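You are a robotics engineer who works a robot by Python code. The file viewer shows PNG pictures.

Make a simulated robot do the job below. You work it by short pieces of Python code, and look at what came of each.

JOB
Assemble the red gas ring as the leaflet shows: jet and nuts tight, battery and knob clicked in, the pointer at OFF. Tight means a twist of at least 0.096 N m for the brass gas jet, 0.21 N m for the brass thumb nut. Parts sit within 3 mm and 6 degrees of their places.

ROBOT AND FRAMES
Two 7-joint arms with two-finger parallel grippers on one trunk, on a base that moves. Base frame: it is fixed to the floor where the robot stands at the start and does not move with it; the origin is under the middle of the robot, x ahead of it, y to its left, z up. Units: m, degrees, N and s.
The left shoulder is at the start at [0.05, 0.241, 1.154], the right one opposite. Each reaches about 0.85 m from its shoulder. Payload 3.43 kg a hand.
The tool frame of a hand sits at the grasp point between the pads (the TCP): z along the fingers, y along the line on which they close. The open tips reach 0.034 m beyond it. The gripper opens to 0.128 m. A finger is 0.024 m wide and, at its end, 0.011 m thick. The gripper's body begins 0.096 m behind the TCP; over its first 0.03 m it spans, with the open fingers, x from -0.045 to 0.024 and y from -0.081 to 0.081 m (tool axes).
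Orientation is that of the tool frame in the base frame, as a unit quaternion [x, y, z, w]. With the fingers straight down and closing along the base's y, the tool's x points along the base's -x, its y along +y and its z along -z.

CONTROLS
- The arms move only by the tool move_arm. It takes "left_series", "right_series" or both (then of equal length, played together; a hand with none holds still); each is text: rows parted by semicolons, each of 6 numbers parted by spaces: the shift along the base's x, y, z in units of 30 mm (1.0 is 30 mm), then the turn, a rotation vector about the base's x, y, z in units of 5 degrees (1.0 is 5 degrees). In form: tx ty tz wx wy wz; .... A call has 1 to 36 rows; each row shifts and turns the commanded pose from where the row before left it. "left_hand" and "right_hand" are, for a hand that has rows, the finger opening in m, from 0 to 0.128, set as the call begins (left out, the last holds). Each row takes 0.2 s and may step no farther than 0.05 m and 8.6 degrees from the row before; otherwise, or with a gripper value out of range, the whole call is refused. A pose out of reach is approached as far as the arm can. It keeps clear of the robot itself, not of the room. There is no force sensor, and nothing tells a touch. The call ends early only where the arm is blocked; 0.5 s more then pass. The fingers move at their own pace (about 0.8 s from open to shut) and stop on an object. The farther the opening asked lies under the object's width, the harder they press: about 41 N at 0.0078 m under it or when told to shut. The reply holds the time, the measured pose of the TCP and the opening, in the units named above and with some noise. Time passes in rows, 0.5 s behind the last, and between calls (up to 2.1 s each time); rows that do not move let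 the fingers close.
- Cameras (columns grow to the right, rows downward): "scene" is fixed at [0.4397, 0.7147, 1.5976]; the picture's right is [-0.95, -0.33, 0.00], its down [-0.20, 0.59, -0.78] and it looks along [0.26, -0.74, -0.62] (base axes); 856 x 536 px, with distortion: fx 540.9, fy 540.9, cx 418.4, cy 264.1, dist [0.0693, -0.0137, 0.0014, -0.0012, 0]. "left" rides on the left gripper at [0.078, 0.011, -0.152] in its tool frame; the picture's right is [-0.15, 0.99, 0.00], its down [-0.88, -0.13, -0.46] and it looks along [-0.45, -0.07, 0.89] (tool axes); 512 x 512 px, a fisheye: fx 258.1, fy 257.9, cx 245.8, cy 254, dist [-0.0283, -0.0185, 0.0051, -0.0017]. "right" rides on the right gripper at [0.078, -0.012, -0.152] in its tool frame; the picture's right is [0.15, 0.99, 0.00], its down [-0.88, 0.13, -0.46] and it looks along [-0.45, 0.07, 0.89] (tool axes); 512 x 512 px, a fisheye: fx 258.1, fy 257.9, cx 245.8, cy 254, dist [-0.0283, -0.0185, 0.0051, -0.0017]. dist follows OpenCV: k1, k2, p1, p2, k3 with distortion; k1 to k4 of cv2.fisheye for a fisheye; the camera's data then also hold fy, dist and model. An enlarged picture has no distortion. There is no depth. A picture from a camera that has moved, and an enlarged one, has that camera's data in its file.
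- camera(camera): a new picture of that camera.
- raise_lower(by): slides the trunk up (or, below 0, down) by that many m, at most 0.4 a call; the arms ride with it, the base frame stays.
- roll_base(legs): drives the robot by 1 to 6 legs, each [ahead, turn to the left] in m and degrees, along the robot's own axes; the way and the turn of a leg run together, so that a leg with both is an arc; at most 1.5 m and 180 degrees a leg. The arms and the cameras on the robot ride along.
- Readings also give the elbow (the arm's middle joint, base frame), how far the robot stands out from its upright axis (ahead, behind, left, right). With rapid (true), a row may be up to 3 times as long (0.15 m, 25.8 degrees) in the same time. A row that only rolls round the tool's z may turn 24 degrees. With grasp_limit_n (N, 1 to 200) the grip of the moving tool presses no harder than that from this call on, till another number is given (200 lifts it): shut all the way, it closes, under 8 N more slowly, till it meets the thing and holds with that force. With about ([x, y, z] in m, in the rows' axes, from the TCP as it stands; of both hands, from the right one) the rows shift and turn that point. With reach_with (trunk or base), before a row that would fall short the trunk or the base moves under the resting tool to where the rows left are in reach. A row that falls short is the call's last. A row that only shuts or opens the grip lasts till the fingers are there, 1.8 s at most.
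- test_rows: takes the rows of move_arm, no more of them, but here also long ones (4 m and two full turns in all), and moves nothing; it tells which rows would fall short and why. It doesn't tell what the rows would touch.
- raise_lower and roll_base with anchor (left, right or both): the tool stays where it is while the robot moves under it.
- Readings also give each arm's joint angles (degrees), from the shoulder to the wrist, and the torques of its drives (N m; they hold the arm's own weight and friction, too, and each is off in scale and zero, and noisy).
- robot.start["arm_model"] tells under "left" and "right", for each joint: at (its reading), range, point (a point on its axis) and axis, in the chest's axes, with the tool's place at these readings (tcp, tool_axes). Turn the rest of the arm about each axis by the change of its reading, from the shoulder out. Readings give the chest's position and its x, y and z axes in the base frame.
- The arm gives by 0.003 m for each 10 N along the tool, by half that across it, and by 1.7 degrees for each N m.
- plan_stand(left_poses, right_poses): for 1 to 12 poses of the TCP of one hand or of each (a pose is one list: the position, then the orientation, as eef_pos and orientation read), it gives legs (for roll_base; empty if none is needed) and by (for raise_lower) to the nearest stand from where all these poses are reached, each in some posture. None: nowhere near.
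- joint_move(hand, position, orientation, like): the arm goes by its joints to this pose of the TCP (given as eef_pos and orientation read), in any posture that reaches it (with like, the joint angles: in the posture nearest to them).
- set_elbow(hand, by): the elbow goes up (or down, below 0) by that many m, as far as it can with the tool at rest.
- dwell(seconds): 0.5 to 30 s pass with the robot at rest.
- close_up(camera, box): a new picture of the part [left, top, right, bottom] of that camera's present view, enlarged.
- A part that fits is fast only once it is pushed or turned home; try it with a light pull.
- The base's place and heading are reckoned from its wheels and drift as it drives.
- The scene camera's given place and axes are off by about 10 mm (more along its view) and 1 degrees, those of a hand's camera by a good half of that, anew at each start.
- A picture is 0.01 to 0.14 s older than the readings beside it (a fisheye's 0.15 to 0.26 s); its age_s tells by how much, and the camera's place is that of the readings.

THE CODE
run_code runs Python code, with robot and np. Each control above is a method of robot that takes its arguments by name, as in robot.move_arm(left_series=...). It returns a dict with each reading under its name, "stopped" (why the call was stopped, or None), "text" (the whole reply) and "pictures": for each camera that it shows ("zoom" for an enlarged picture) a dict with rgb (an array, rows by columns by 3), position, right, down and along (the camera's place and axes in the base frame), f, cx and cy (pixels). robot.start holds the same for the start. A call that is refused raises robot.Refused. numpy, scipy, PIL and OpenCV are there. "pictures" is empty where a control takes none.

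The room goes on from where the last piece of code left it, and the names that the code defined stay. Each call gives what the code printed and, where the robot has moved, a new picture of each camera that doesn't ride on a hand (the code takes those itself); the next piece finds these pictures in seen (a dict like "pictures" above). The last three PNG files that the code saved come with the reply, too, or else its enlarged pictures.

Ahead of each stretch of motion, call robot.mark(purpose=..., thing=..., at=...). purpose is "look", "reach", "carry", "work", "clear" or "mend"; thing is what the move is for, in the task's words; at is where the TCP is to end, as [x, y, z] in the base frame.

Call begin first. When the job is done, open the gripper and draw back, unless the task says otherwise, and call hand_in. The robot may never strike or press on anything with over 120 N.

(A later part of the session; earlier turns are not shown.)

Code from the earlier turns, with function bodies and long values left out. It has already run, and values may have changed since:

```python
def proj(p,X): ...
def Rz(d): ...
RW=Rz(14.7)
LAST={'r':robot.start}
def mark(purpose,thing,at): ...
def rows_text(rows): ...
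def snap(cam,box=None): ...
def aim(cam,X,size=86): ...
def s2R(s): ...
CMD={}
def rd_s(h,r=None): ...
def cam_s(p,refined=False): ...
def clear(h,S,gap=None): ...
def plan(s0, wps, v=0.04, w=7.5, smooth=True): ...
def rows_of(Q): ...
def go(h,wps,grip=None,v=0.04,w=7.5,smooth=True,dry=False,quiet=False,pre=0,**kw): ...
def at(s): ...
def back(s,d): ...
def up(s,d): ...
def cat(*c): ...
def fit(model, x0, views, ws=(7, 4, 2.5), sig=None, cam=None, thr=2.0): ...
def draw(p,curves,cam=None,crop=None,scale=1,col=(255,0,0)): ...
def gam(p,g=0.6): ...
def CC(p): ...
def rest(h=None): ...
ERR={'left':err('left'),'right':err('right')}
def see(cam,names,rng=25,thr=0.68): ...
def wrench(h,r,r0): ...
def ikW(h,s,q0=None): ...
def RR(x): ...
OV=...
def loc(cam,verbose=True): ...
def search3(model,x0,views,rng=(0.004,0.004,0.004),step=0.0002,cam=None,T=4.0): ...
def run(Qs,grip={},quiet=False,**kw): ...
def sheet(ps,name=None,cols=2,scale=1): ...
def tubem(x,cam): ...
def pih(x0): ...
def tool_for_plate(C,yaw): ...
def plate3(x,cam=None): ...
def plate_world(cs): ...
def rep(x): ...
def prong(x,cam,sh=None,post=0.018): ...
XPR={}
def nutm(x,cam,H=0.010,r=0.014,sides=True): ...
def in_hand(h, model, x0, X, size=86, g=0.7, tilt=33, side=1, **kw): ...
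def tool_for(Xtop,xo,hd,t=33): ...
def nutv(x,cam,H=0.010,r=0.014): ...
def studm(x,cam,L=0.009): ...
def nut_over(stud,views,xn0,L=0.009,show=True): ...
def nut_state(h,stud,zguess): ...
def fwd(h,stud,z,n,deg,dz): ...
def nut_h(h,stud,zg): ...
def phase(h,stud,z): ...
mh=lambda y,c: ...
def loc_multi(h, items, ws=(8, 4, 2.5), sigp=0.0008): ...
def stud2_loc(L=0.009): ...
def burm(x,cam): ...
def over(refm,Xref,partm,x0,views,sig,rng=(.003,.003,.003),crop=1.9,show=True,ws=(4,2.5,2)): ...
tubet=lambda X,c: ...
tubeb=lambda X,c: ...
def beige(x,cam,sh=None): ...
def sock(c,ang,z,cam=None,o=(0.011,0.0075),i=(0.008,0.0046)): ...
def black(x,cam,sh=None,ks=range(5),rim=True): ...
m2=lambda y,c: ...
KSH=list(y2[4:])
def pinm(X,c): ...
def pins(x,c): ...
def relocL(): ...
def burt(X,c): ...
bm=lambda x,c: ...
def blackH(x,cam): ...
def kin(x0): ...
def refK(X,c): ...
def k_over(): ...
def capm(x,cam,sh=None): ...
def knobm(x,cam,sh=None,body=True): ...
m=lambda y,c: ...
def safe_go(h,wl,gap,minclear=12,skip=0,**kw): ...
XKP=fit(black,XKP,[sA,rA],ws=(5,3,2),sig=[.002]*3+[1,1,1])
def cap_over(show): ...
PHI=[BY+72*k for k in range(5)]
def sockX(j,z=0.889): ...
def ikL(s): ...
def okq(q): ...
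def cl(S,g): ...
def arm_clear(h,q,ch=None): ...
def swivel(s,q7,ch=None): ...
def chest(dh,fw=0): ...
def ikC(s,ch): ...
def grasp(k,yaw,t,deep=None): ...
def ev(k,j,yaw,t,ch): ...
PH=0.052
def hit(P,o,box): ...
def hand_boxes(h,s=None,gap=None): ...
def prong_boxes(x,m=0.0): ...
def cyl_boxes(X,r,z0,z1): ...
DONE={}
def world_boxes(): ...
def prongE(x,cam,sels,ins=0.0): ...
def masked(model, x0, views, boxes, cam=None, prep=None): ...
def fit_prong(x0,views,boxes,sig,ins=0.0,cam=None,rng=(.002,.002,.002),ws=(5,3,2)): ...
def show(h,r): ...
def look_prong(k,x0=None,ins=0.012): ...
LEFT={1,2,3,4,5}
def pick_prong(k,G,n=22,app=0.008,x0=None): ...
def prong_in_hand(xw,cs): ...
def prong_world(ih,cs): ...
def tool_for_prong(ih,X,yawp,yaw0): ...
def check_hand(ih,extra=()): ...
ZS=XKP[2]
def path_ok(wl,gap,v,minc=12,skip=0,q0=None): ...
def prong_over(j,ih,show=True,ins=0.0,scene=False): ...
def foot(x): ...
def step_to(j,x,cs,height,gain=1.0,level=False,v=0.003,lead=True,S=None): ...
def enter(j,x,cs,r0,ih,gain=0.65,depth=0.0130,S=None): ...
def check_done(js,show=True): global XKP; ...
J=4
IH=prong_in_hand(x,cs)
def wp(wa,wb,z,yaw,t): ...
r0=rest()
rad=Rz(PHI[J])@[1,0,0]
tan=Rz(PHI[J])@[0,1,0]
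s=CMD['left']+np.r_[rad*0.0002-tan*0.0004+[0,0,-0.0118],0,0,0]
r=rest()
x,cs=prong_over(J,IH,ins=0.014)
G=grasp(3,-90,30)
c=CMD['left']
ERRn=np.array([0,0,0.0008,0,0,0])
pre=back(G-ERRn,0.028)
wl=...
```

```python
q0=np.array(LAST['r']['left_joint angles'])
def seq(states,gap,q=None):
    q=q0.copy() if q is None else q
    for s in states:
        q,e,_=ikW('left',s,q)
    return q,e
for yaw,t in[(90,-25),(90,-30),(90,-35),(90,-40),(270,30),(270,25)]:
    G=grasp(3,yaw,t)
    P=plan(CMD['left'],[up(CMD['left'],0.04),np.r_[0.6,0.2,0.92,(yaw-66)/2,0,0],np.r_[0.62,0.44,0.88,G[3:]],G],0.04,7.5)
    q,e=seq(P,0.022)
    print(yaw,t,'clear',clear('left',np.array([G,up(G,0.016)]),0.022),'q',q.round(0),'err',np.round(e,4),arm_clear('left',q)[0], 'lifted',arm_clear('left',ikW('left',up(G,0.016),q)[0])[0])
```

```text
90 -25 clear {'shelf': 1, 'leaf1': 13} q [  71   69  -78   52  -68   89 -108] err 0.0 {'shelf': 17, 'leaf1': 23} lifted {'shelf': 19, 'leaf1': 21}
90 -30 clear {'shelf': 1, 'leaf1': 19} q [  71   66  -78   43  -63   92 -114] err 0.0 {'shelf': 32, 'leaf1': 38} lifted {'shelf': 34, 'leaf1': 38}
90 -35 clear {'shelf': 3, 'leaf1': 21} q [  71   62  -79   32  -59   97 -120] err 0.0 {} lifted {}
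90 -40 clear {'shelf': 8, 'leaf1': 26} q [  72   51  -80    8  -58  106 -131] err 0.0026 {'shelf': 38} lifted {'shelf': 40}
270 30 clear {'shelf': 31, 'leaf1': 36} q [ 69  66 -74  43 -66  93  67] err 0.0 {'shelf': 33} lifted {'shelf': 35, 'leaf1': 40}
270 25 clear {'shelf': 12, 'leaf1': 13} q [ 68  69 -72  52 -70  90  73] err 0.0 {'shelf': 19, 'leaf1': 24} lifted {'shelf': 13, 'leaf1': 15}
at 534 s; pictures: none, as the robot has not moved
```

```python
def path_ok(wl,gap,v,minc=12,skip=0,q0=None):
    Q=plan(CMD['left'],wl,v,7.5); c={k:v for k,v in clear('left',Q[skip:],gap).items() if k!='table'}; q=np.array(LAST['r']['left_joint angles']); ac=40; qs=[]
    for s in Q[1:]:
        q,e,_=ikW('left',s,q); ac=min([ac]+list(arm_clear('left',q)[0].values())); qs.append(q)
    qs=np.array(qs); Qt=Q if len(Q)<=37 else np.vstack([Q[:-1][::2],Q[-1:]])
    t=robot.test_rows(left_series=rows_text(rows_of(Qt)[:36]))['text']
    print('rows',len(Q)-1,'hand',c,'arm',ac,'J2 min',qs[:,1].min(),'J4 max',qs[:,3].max(),'J6',qs[:,5].min(),qs[:,5].max(),'J7',qs[:,6].min(),qs[:,6].max(),t)
    return min([40]+list(c.values()))>=minc and ac>=minc and 'every row' in t
G=grasp(3,270,30); c=CMD['left']; pre=back(G-ERRn,0.028)
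wl=[(up(c,0.002),0.001),(up(c,0.03),0.015),[0.665,-0.18,0.925,-25,16,-36],[0.615,-0.06,0.915,55,8,-24],[0.565,0.12,0.885,135,0,-16],[0.565,0.33,0.87,213,0,-24],[0.63,0.455,0.87,256,0,-30],(back(G-ERRn,0.05),0.03),(pre,0.02)]
print(path_ok(wl,0.022,0.042,skip=5))
```

```text
rows 54 hand {'shelf': 29, 'leaf1': 40} arm 34 J2 min 15 J4 max 136 J6 31 100 J7 -127 65 every row is in reach
True
at 534 s; pictures: scene
```

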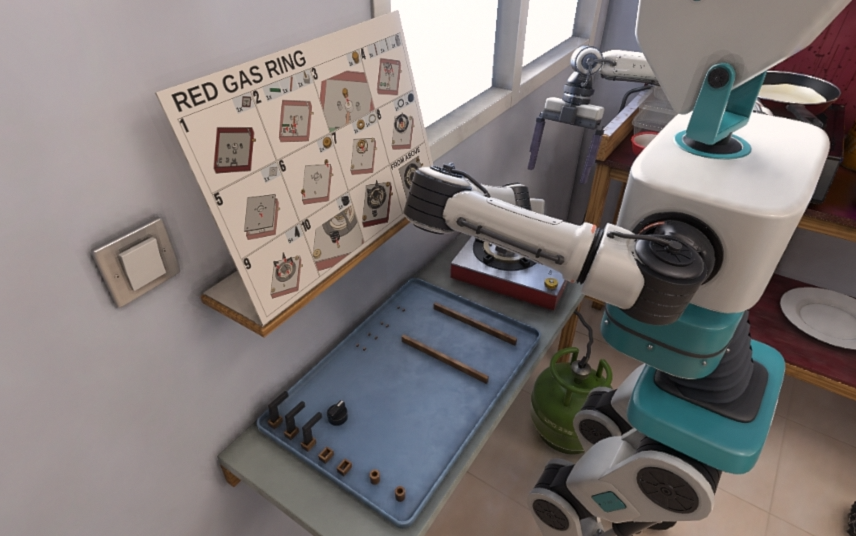

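```python
mark('clear','prong',at(up(c,0.03)))
run({'left':np.array([c,up(c,0.0015),up(c,0.0015),up(c,0.0015)])},{'left':0.022},quiet=True)
mark('reach','prong',at(G))
Q=plan(CMD['left'],wl[1:],0.042,7.5); print(len(Q))
r=run({'left':Q[:21]},{'left':None},quiet=True)
print(CMD['left'],r['left_joint angles'],RW@np.array(r['left_elbow']),arm_clear('left',np.array(r['left_joint angles'])))
q=np.array(r['left_joint angles']); ac=40
for s in Q[21:]:
    q,e,E=ikW('left',s,q); ac=min([ac]+list(arm_clear('left',q)[0].values()))
t=robot.test_rows(left_series=rows_text(rows_of(Q[20:])))['text']; print(ac,t)
if ac>=15 and 'every row' in t:
    r=run({'left':Q[20:]},{'left':None},quiet=True); r=rest()
    print(CMD['left'],r['left_joint angles'],RW@np.array(r['left_elbow']),arm_clear('left',np.array(r['left_joint angles'])))
    check_done([3,4])
```

```text
53
[  0.6133  -0.0531   0.9137  57.7716   7.7228 -23.7684] [113.5, 36.3, -113.0, 128.4, -89.5, 48.4, -28.4] [0.549  0.3413 1.249 ] ({}, array([0.5515, 0.341 , 1.2486]))
40 every row is in reach
[  0.7163   0.4586   0.8504 270.      -0.     -30.    ] [93.9, 64.6, -118.9, 39.7, -42.2, 89.6, 60.3] [0.4591 0.4455 1.1526] ({'shelf': 40}, array([0.4627, 0.4491, 1.1546]))
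0.98 [2 2] stud2 280.3 256.1 r 2.98 (47, 0.07)
ring [ -1.1  -0.5 850.1] yaw 0.09 (322, 0.23)
prong 3 top from its place (rad,tan,up) [ 0.6  0.1 -0.3] lean (rad,tan) [ 0.6 -0.3] yaw -0.6 (146, 0.3)
prong 4 top from its place (rad,tan,up) [ 0.5 -1.8  0. ] lean (rad,tan) [ 1.2 -0.9] yaw -0.8 (181, 0.38)
at 547 s; pictures: scene, v110.png
```

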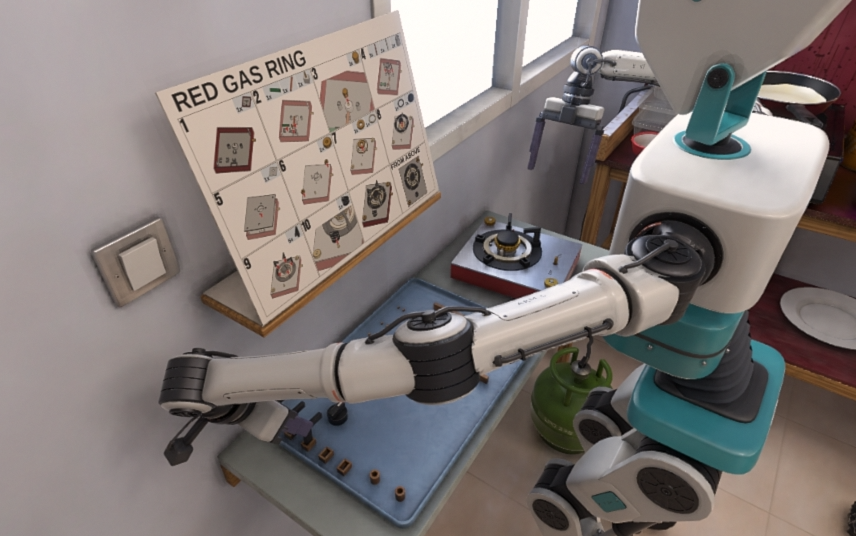

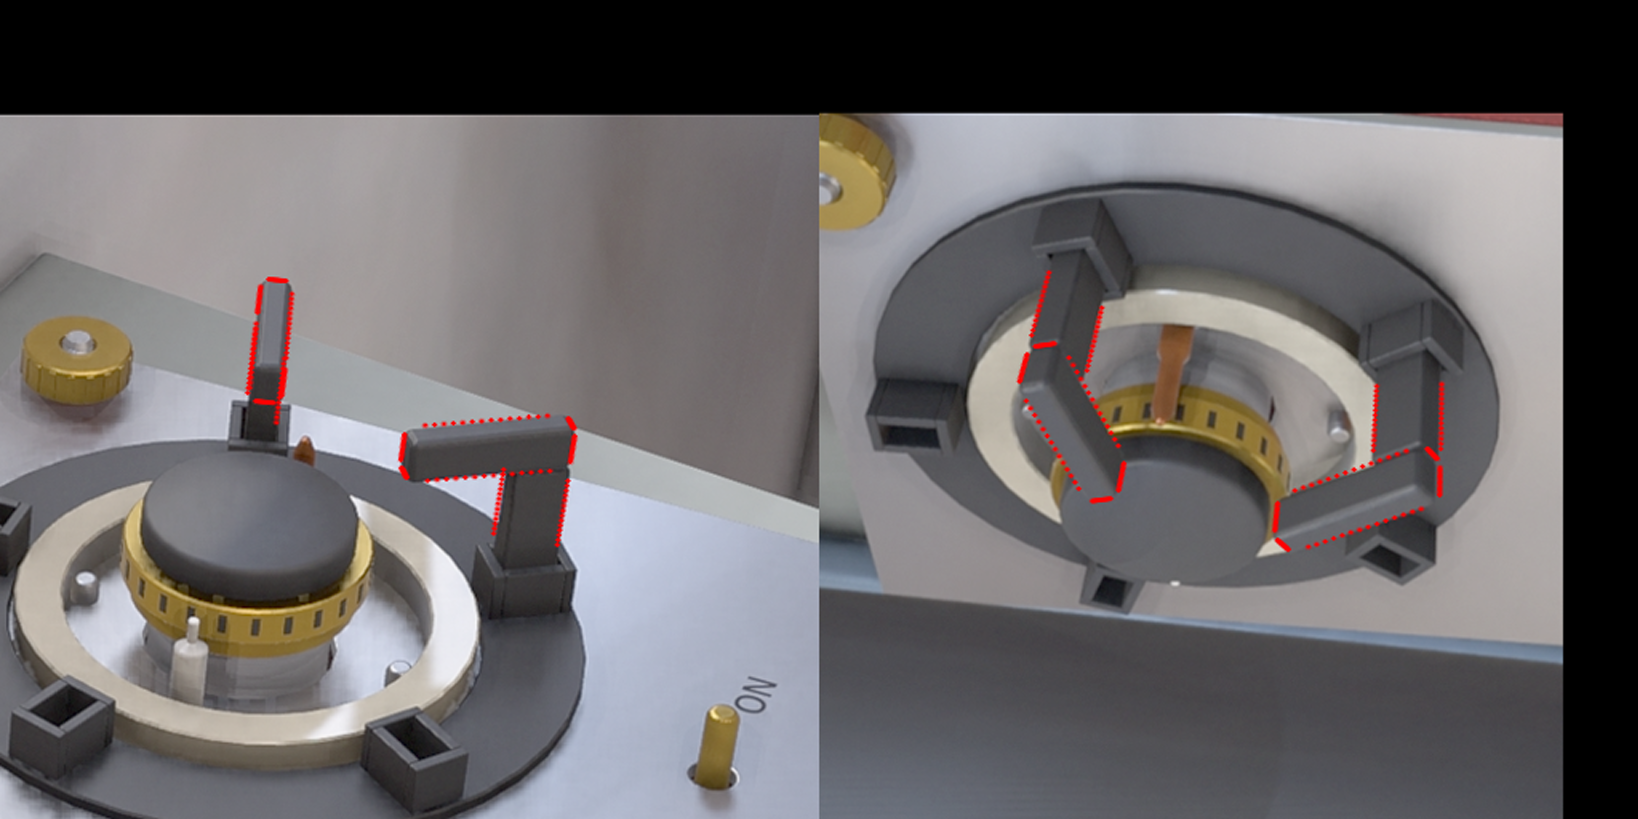

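```python
cs,ims=look_prong(3); sheet(ims,cols=2,scale=1.5)
```

```text
scene: moved [-0.1 -0.2  0.  -0.6 -0.4 -0.2] (56, 0.18)
hand: seen off [-1.9 -0.9 -0.7  0.1 -0.   0.3] (105, 0.26)
true-cmd [ 1.4  0.1  1.5 -0.3  0.  -0. ]
at 547 s; pictures: v111.png
```

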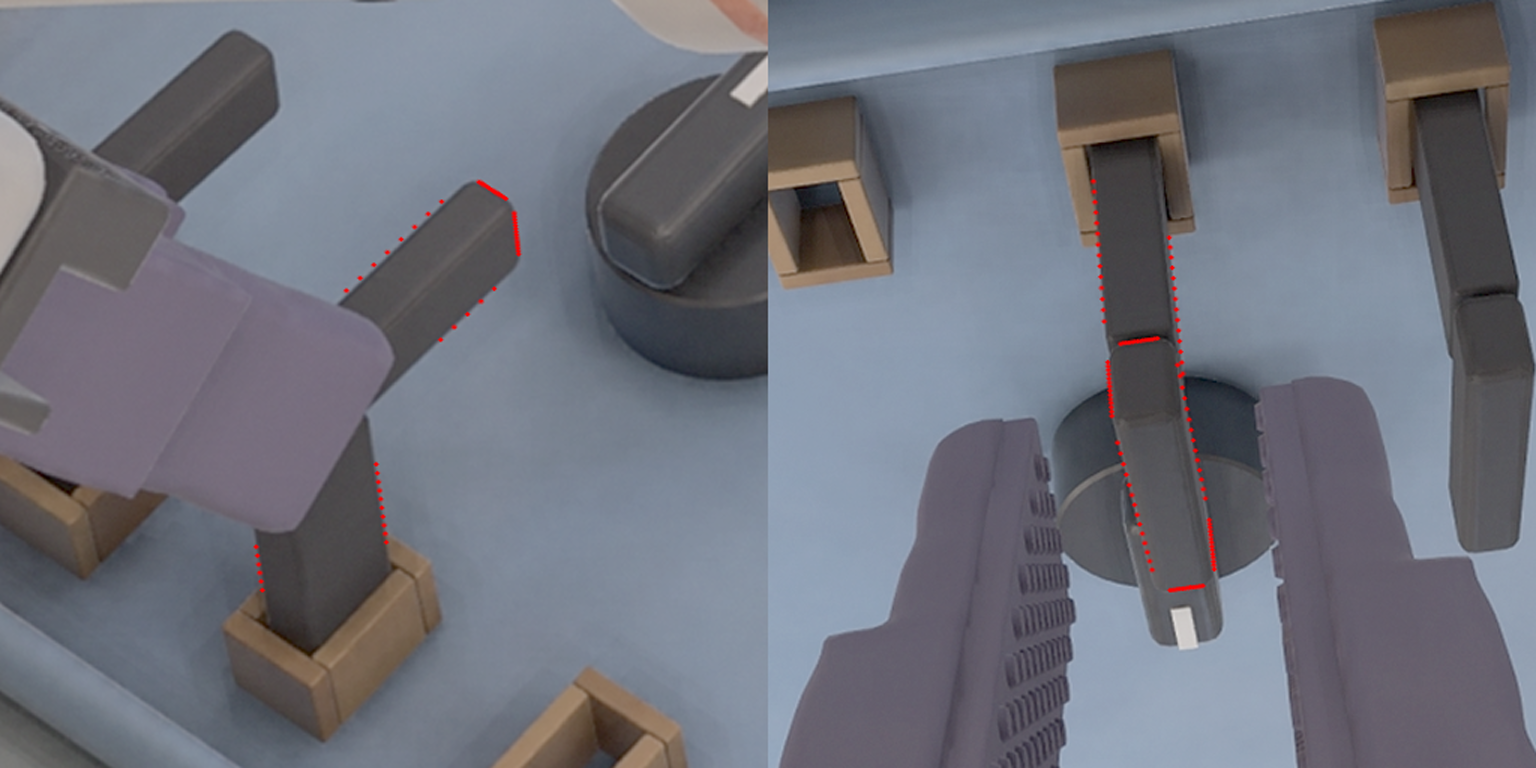

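```python
cs,r0,ims=pick_prong(3,G)
xw=XPR[3].copy(); xw[4]=3.5
IH=prong_in_hand(xw,cs); LEFT.discard(3)
gap=r0['left_finger_gap']
if 0.005<gap<0.010:
    mark('carry','prong',at(up(CMD['left'],0.02)))
    c=CMD['left']; r=go('left',[(up(c,0.014)+np.r_[0,-0.0004,0,0,0,0],0.005),(up(c,0.021)+np.r_[-0.002,-0.0004,0,0,0,0],0.007)],quiet=True); r=rest(); print(wrench('left',r,r0),r['left_finger_gap'])
    x,cs,ims=check_hand(IH,['scene']); sheet(ims,cols=2,scale=1.5)
```

```text
scene: moved [-0.1 -0.2  0.  -0.3 -0.4  0.2] (35, 0.09)
hand: seen off [-0.9  0.2  0.5 -0.1 -0.1  1. ] (95, 0.3)
true-cmd [ 1.   0.3  0.   0.  -0.  -0. ]
off [-0.4  0.2 -1.5]
gap 0.0074
[ 0.7 -1.1 -0.5] 0.0074
in hand moved [ 0.1  0.9  0.5 -0.3 -0.8  0.7] (93, 0.23) pose [-90.    2.7   0. ]
at 553 s; pictures: scene, v112.png
```

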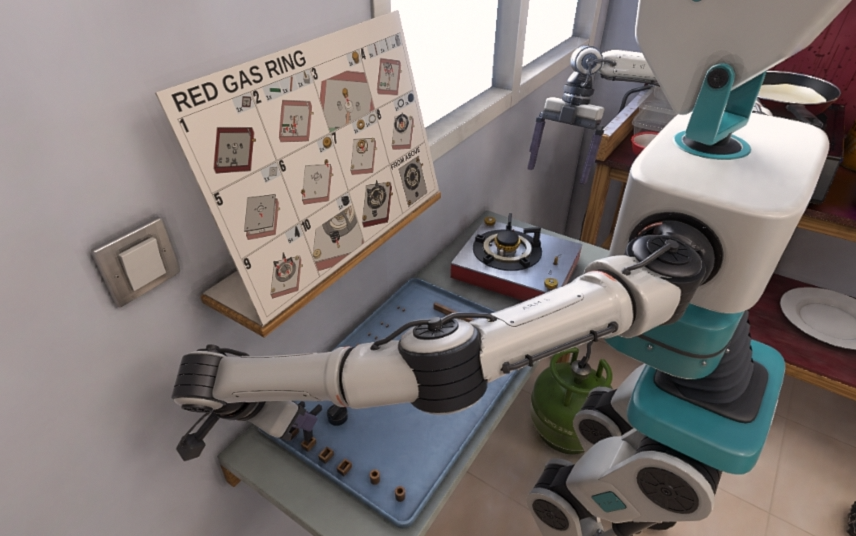

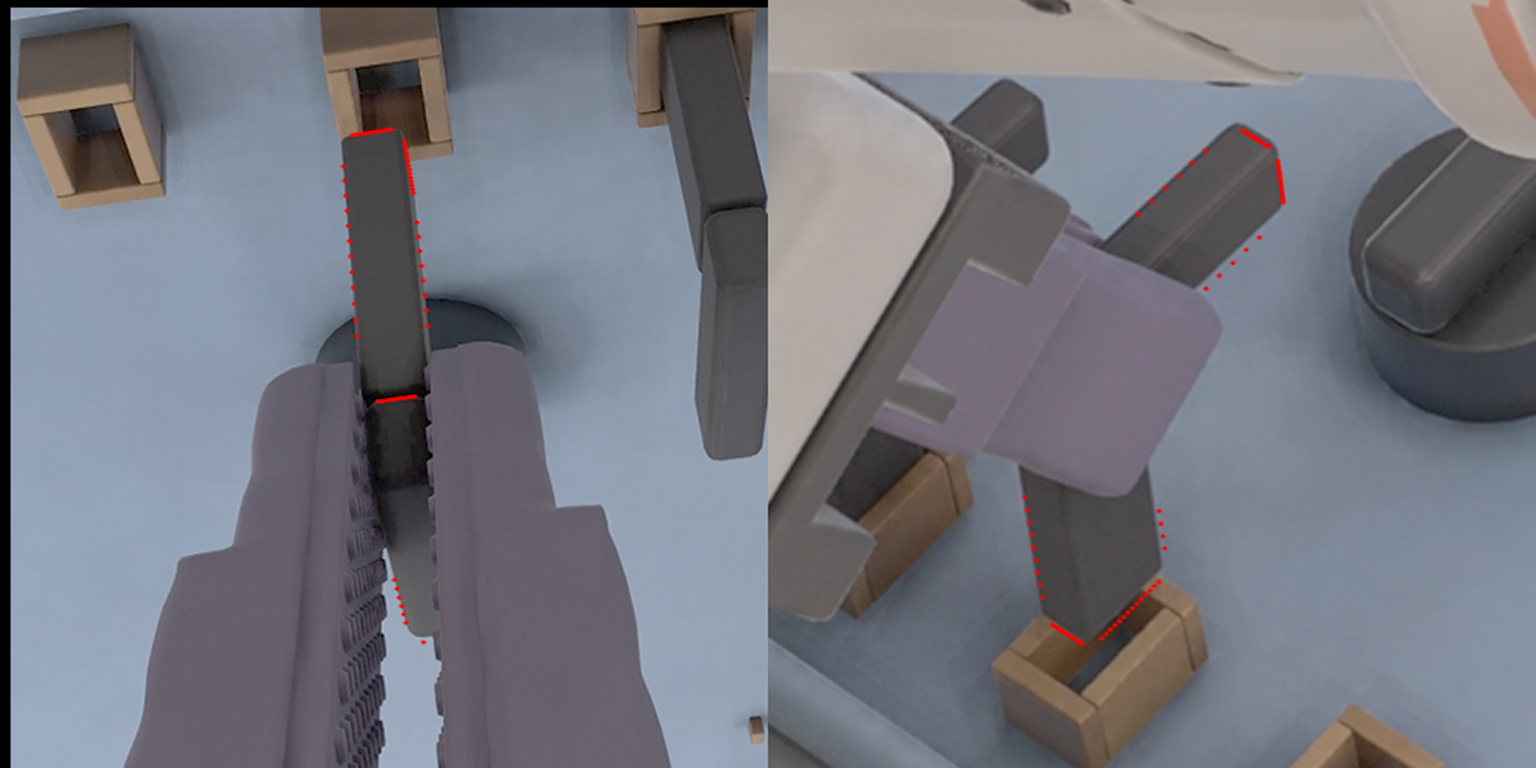

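```python
IH=prong_in_hand(x,cs); J=2
S=sockX(J,ZS); T=tool_for_prong(IH,S+[0,0,PH+0.007],PHI[J]+180,-29); print(S,T)
ERR['left']=np.array([-0.0005,-0.0005,0.0008,0,0,0]); Tc=T-ERR['left']
wl=[([0.675,0.452,0.868,265,0,-30],0.02),[0.62,0.44,0.875,250,0,-29],[0.565,0.33,0.885,212,0,-24],[0.565,0.17,0.895,140,0,-16],[0.58,0.01,0.912,65,10,-14],np.r_[Tc[:3]+[-0.008,0.03,0.012],-8,Tc[4]-3,Tc[5]],(Tc,0.015)]
if path_ok(wl,0.008,0.042):
    mark('carry','prong',at(Tc)); r=go('left',wl,v=0.042,quiet=True); r0=rest(); print(r0['left_joint angles'],r0['left_finger_gap'])
    x,cs=prong_over(J,IH,scene=True)
```

```text
[ 0.6043 -0.1478  0.8503] [  0.608   -0.1499   0.8975 -29.5002  28.5286 -16.0207]
rows 44 hand {'shelf': 26, 'leaf1': 34} arm 33 J2 min 4 J4 max 140 J6 73 90 J7 -78 66 every row is in reach
[117.2, -0.3, -114.2, 125.4, -117.3, 61.1, -70.2] 0.0074
0.98 [2 2] stud2 280.4 256.2 r 2.98 (43, 0.06)
left ring seen off [-0.3  0.3  0.7] yaw 0.2 (200, 0.21)
right ring seen off [ 0.6  2.  -1.7] yaw -0.19 (97, 0.22)
scene ring seen off [ 0.1 -0.2 -0.2] yaw -0.02 (296, 0.17)
code71:16: RuntimeWarning: Mean of empty slice.
  c=(cam or CC)(p); cv=model(x0,c); m=cv[0].mean(0); d=proj(c,m+G)-proj(c,m); R_=int(np.abs(d).max())+2
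numpy/_core/_methods.py:136: RuntimeWarning: invalid value encountered in divide
  ret = um.true_divide(
Traceback (most recent call last):
  File "code211", line 7, in <module>
    x,cs=prong_over(J,IH,scene=True)
         ~~~~~~~~~~^^^^^^^^^^^^^^^^^
  File "code189", line 26, in prong_over
    x,ims=fit_prong(x0,vs,hand_boxes('left',cs)+hand_boxes('right')+world_boxes(),[.0006,.0006,.0006,.5,.5,.5],ins,cam=camS,rng=(.0012,.0012,.0012))
          ~~~~~~~~~^^^^^^^^^^^^^^^^^^^^^^^^^^^^^^^^^^^^^^^^^^^^^^^^^^^^^^^^^^^^^^^^^^^^^^^^^^^^^^^^^^^^^^^^^^^^^^^^^^^^^^^^^^^^^^^^^^^^^^^^^^^^^^^^^
  File "code185", line 45, in fit_prong
    x1=search3(m,x0,views,rng=rng,step=0.00025,cam=c2) if rng else x0
       ~~~~~~~^^^^^^^^^^^^^^^^^^^^^^^^^^^^^^^^^^^^^^^^
  File "code71", line 16, in search3
    c=(cam or CC)(p); cv=model(x0,c); m=cv[0].mean(0); d=proj(c,m+G)-proj(c,m); R_=int(np.abs(d).max())+2
                                                                                   ~~~^^^^^^^^^^^^^^^^^
ValueError: cannot convert float NaN to integer
at 563 s; pictures: scene, 2316_zoom.png, 2318_zoom.png, 2320_zoom.png
```

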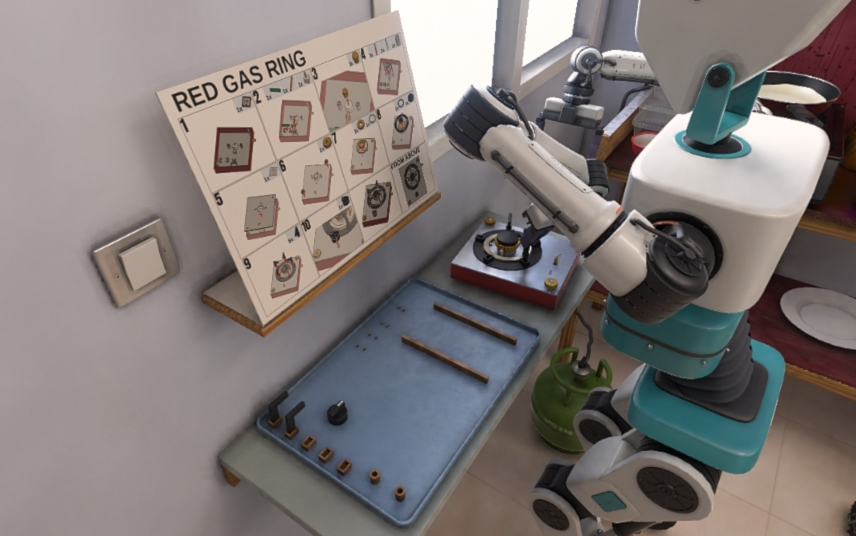

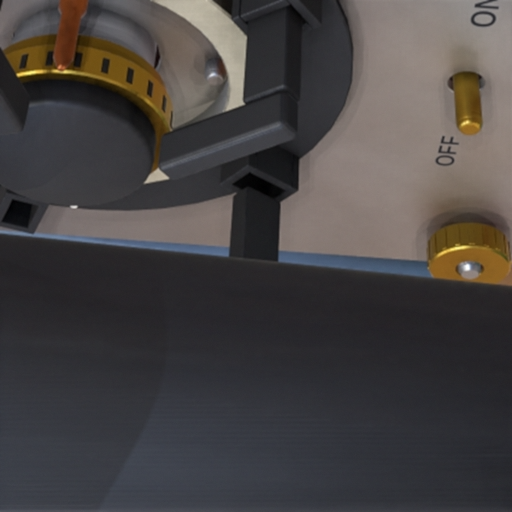

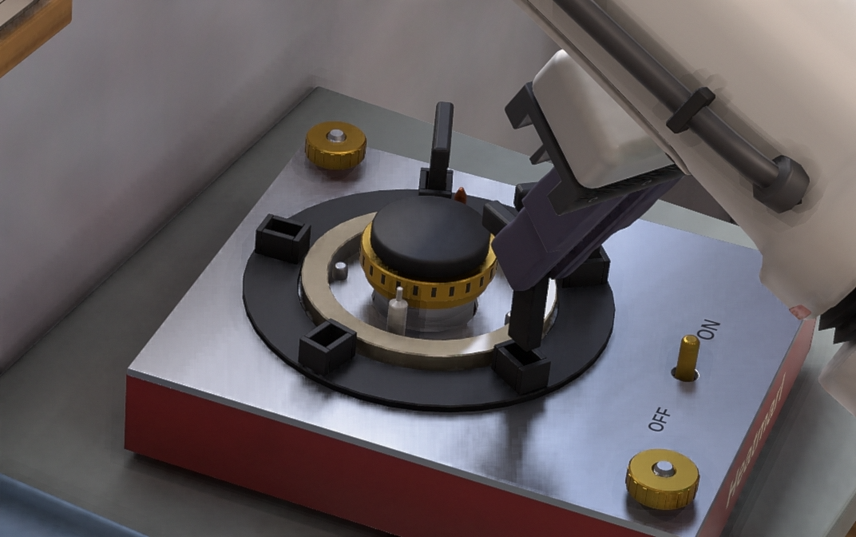

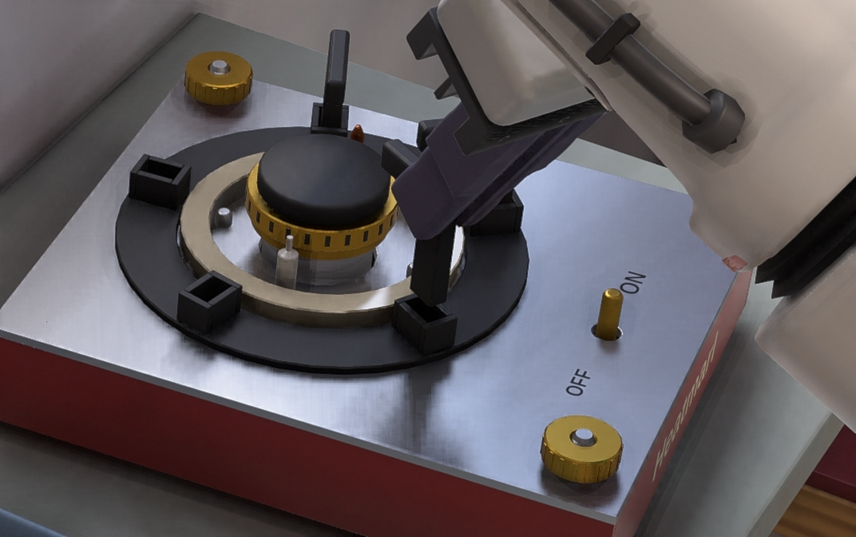

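```python
def hand_boxes(h,s=None,gap=None):
    s=rd_s(h) if s is None else s; R=s2R(s); g=(LAST['r'][h+'_finger_gap'] if gap is None else gap)/2; B=[]
    for sg in(-1,1):
        B.append((s[:3]+R@[0,sg*(g+.0058),-.021],R,np.array([.013,.0062,.0225])))
        B.append((s[:3]+R@[0,sg*(g+.009),-.087],R,np.array([.0135,.0095,.046])))
    B.append((s[:3]+R@[0,0,-.155],R,np.array([.026,.068,.028]) if h=='left' else np.array([.0232,.068,.0255]))); return B
def fit_prong(x0,views,boxes,sig,ins=0.0,cam=None,rng=(.002,.002,.002),ws=(5,3,2)):
    m,c2=masked(lambda x,c,ex:prongE(x,c,ex,ins),x0,views,boxes+prong_boxes(x0,-0.0013),cam,prep=lambda x,c:prongE(x,c,None,ins))
    ns=[len(m(x0,c2(p))[0]) for p in views]; use=[p for p,n in zip(views,ns) if n>=4]
    if len(use)<len(views): print('points per view',ns)
    x1=search3(m,x0,use,rng=rng,step=0.00025,cam=c2) if rng else x0
    x=fit(m,x1,use,ws=ws,cam=c2,sig=sig); ims=[]
    for p in use:
        P=prongE(x,c2(p),prongE(x,c2(p),None))[0]; uv=proj(c2(p),P); sz=max(110,int(np.ptp(uv,axis=0).max()*1.5))
        ims.append(draw(p,m(x,c2(p)),cam=c2,crop=sz))
    return x,ims
def prong_over(j,ih,show=True,ins=0.0,scene=False,right=True):
    see('right',['stud2'],thr=0.6); loc('right',verbose=False); OV.clear(); relocL()
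    S=sockX(j,ZS); p0=snap('left'); cs=cam_s(p0,True); x0=prong_world(ih,cs)
    occ=hand_boxes('left',cs)+hand_boxes('right')+world_boxes()
    vs=[]
    for cam,big,sm in(('left',250,120),)+((('right',130,86),) if right else ())+((('scene',100,90),) if scene else ()):
        try: B=gam(aim(cam,np.r_[XKP[:2],ZS],big),.6); A=gam(aim(cam,S+[0,0,0.018],sm),.55)
        except robot.Refused: print(cam,'refused'); continue
        m,c2=masked(lambda y,c,ex:black(y,c,rim=False),XKP,[B,A],occ+prong_boxes(x0,0.001))
        mm=lambda y,c:m(np.r_[y[:3],XKP[3]+y[3],XKP[4:]],c)
        if len(m(XKP,c2(B))[0])<40: print(cam,'sees too little'); continue
        y=search3(mm,np.r_[XKP[:3],0],[B],rng=(.0025,.0025,.0001),step=0.00025,cam=c2)
        y=fit(mm,y,[B,A],ws=(4,2.5,2),cam=c2,sig=[.002,.002,.0007 if cam=='left' else .0002,.5]); 
        Sv=y[:3]+Rz(PHI[j]+y[3])@[KSH[1],0,0]; A['shift']=S-Sv; print(cam,'ring seen off',np.round((y[:3]-XKP[:3])*1000,1),'yaw',round(y[3],2),fit.info); vs.append(A)
        if cam=='left': cs[:3]+=A['shift']; x0=prong_world(ih,cs); ERR['left']=cs-CMD['left']
    def camS(p): c=CC(p); c['position']=c['position']+p['shift']; return c
    x,ims=fit_prong(x0,vs,hand_boxes('left',cs)+hand_boxes('right')+world_boxes(),[.0006,.0006,.0006,.5,.5,.5],ins,cam=camS,rng=(.0012,.0012,.0012))
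    F=Rz(-PHI[j]); bt=lambda x:np.round(F@(x[:3]-RR(x)[:,2]*PH-S)*1000,1)
    print('foot - socket (radial, tangential, up): by hand',bt(x0),'fitted',bt(x),'yaw off',round((x[3]-PHI[j])%360-180,1),'tilt',x[4:].round(1),fit.info)
    if show:
        out=[]
        for p in vs:
            out.append(draw(p,cat(prongE(x,camS(p),prongE(x,camS(p),None)),sock(S,PHI[j],ZS,o=KSH[3:5],i=KSH[5:7])),cam=camS,crop={'left':420,'right':260,'scene':200}[p['cam']]))
        sheet(out,cols=len(out),scale=1.5 if len(out)<3 else 1.2)
    return x,cs
x,cs=prong_over(J,IH,scene=True)
```

```text
0.97 [0 0] stud2 280.5 249.9 r 2.99 (46, 0.05)
left ring seen off [-0.3  0.3  0.7] yaw 0.19 (201, 0.23)
right ring seen off [ 0.4  1.6 -1.1] yaw -0.13 (157, 0.36)
scene ring seen off [ 0.1 -0.2 -0.2] yaw -0.01 (296, 0.16)
foot - socket (radial, tangential, up): by hand [0.4 0.9 6.5] fitted [-1.2  0.9  5.1] yaw off -0.5 tilt [0.1 0.3] (151, 0.27)
at 563 s; pictures: v113.png
```

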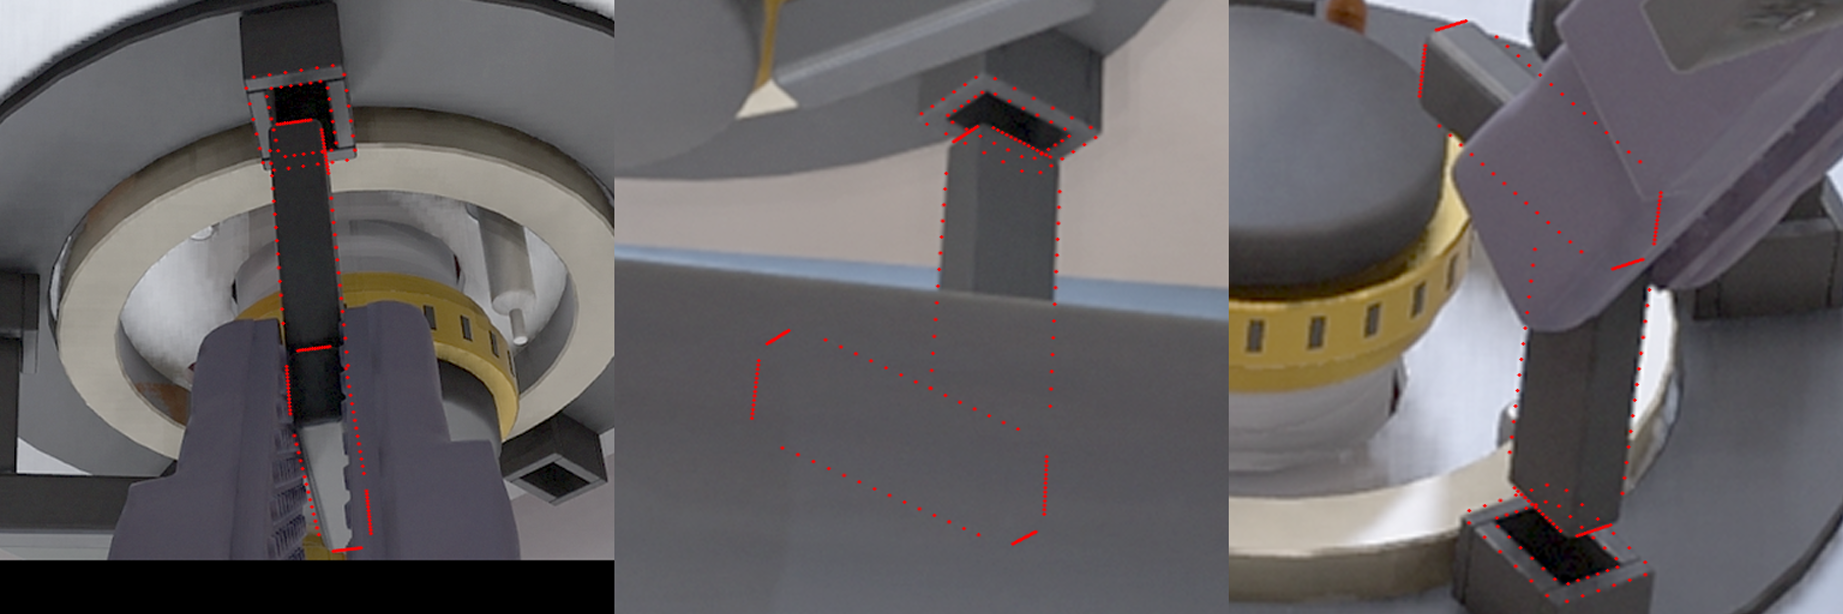

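```python
IH=prong_in_hand(x,cs)
step_to(J,x,cs,0.0019,lead=False); r0=rest(); x,cs=prong_over(J,IH,scene=True)
```

```text
0.98 [2 2] stud2 280.5 256.3 r 2.98 (47, 0.07)
left ring seen off [ 0.8 -0.6  0.2] yaw 0.01 (190, 0.18)
right ring seen off [ 0.4  1.7 -1.2] yaw -0.1 (140, 0.36)
scene ring seen off [ 0.1 -0.2 -0.2] yaw -0.01 (273, 0.16)
foot - socket (radial, tangential, up): by hand [-0.3 -0.4  2.6] fitted [-0.4 -0.5  2.5] yaw off -0.1 tilt [0.2 0.2] (158, 0.19)
at 564 s; pictures: scene, v114.png
```

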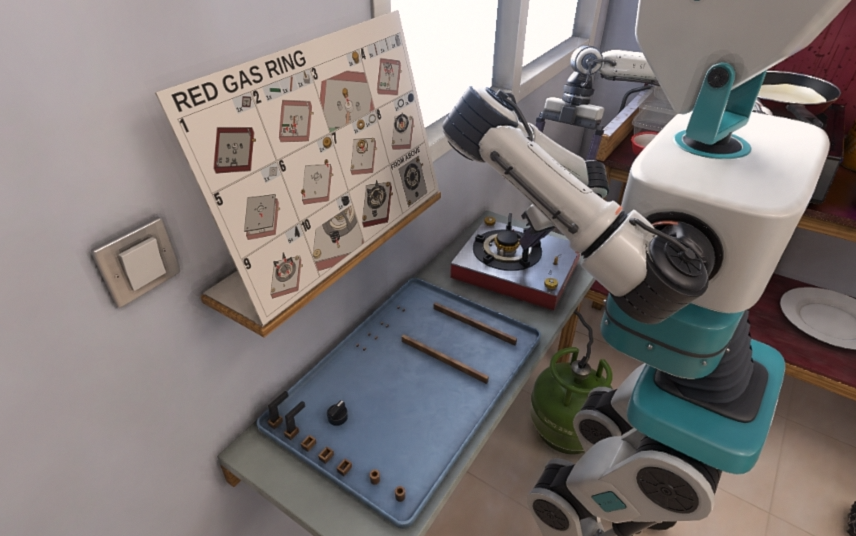

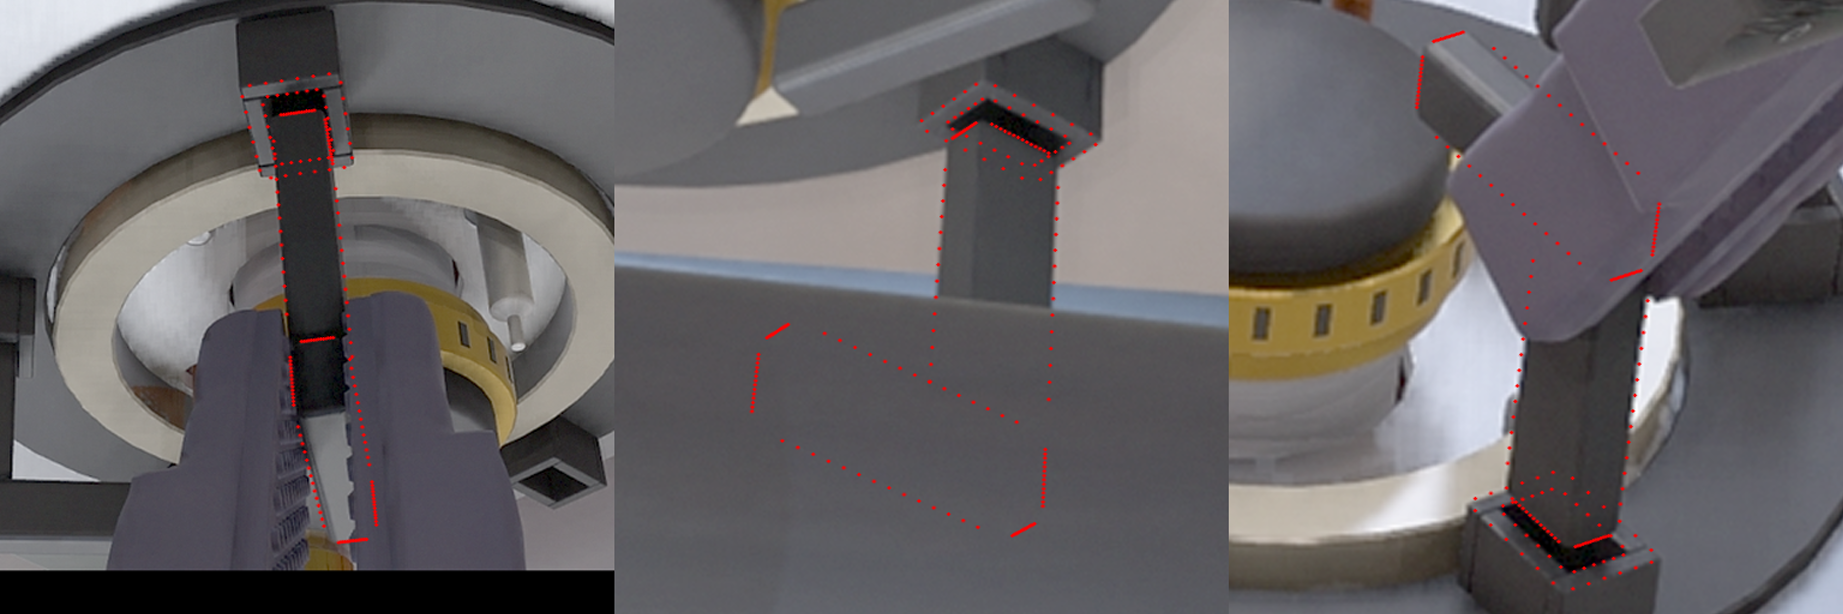

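```python
mark('work','prong',at(up(CMD['left'],-0.016)))
ok=enter(J,x,cs,r0,IH,depth=0.0138); print(ok)
x,cs=prong_over(J,IH,ins=0.014 if ok else 0,scene=True)
```

```text
enter F [-1.2  1.3  1.9] lag -1.0
seat F [ 0.3  0.1 -2.9] lag 2.2
True
0.98 [2 1] stud2 279.5 255.7 r 3.0 (47, 0.05)
left ring seen off [ 1.2 -0.6  0.6] yaw 0.1 (164, 0.24)
right ring seen off [ 0.5  1.8 -1.4] yaw -0.05 (136, 0.38)
scene ring seen off [ 0.1 -0.2 -0.1] yaw -0.01 (235, 0.16)
foot - socket (radial, tangential, up): by hand [ -0.1  -0.1 -12.6] fitted [ -0.2  -0.1 -12.6] yaw off -0.1 tilt [0.2 0.5] (94, 0.24)
at 568 s; pictures: scene, v115.png
```

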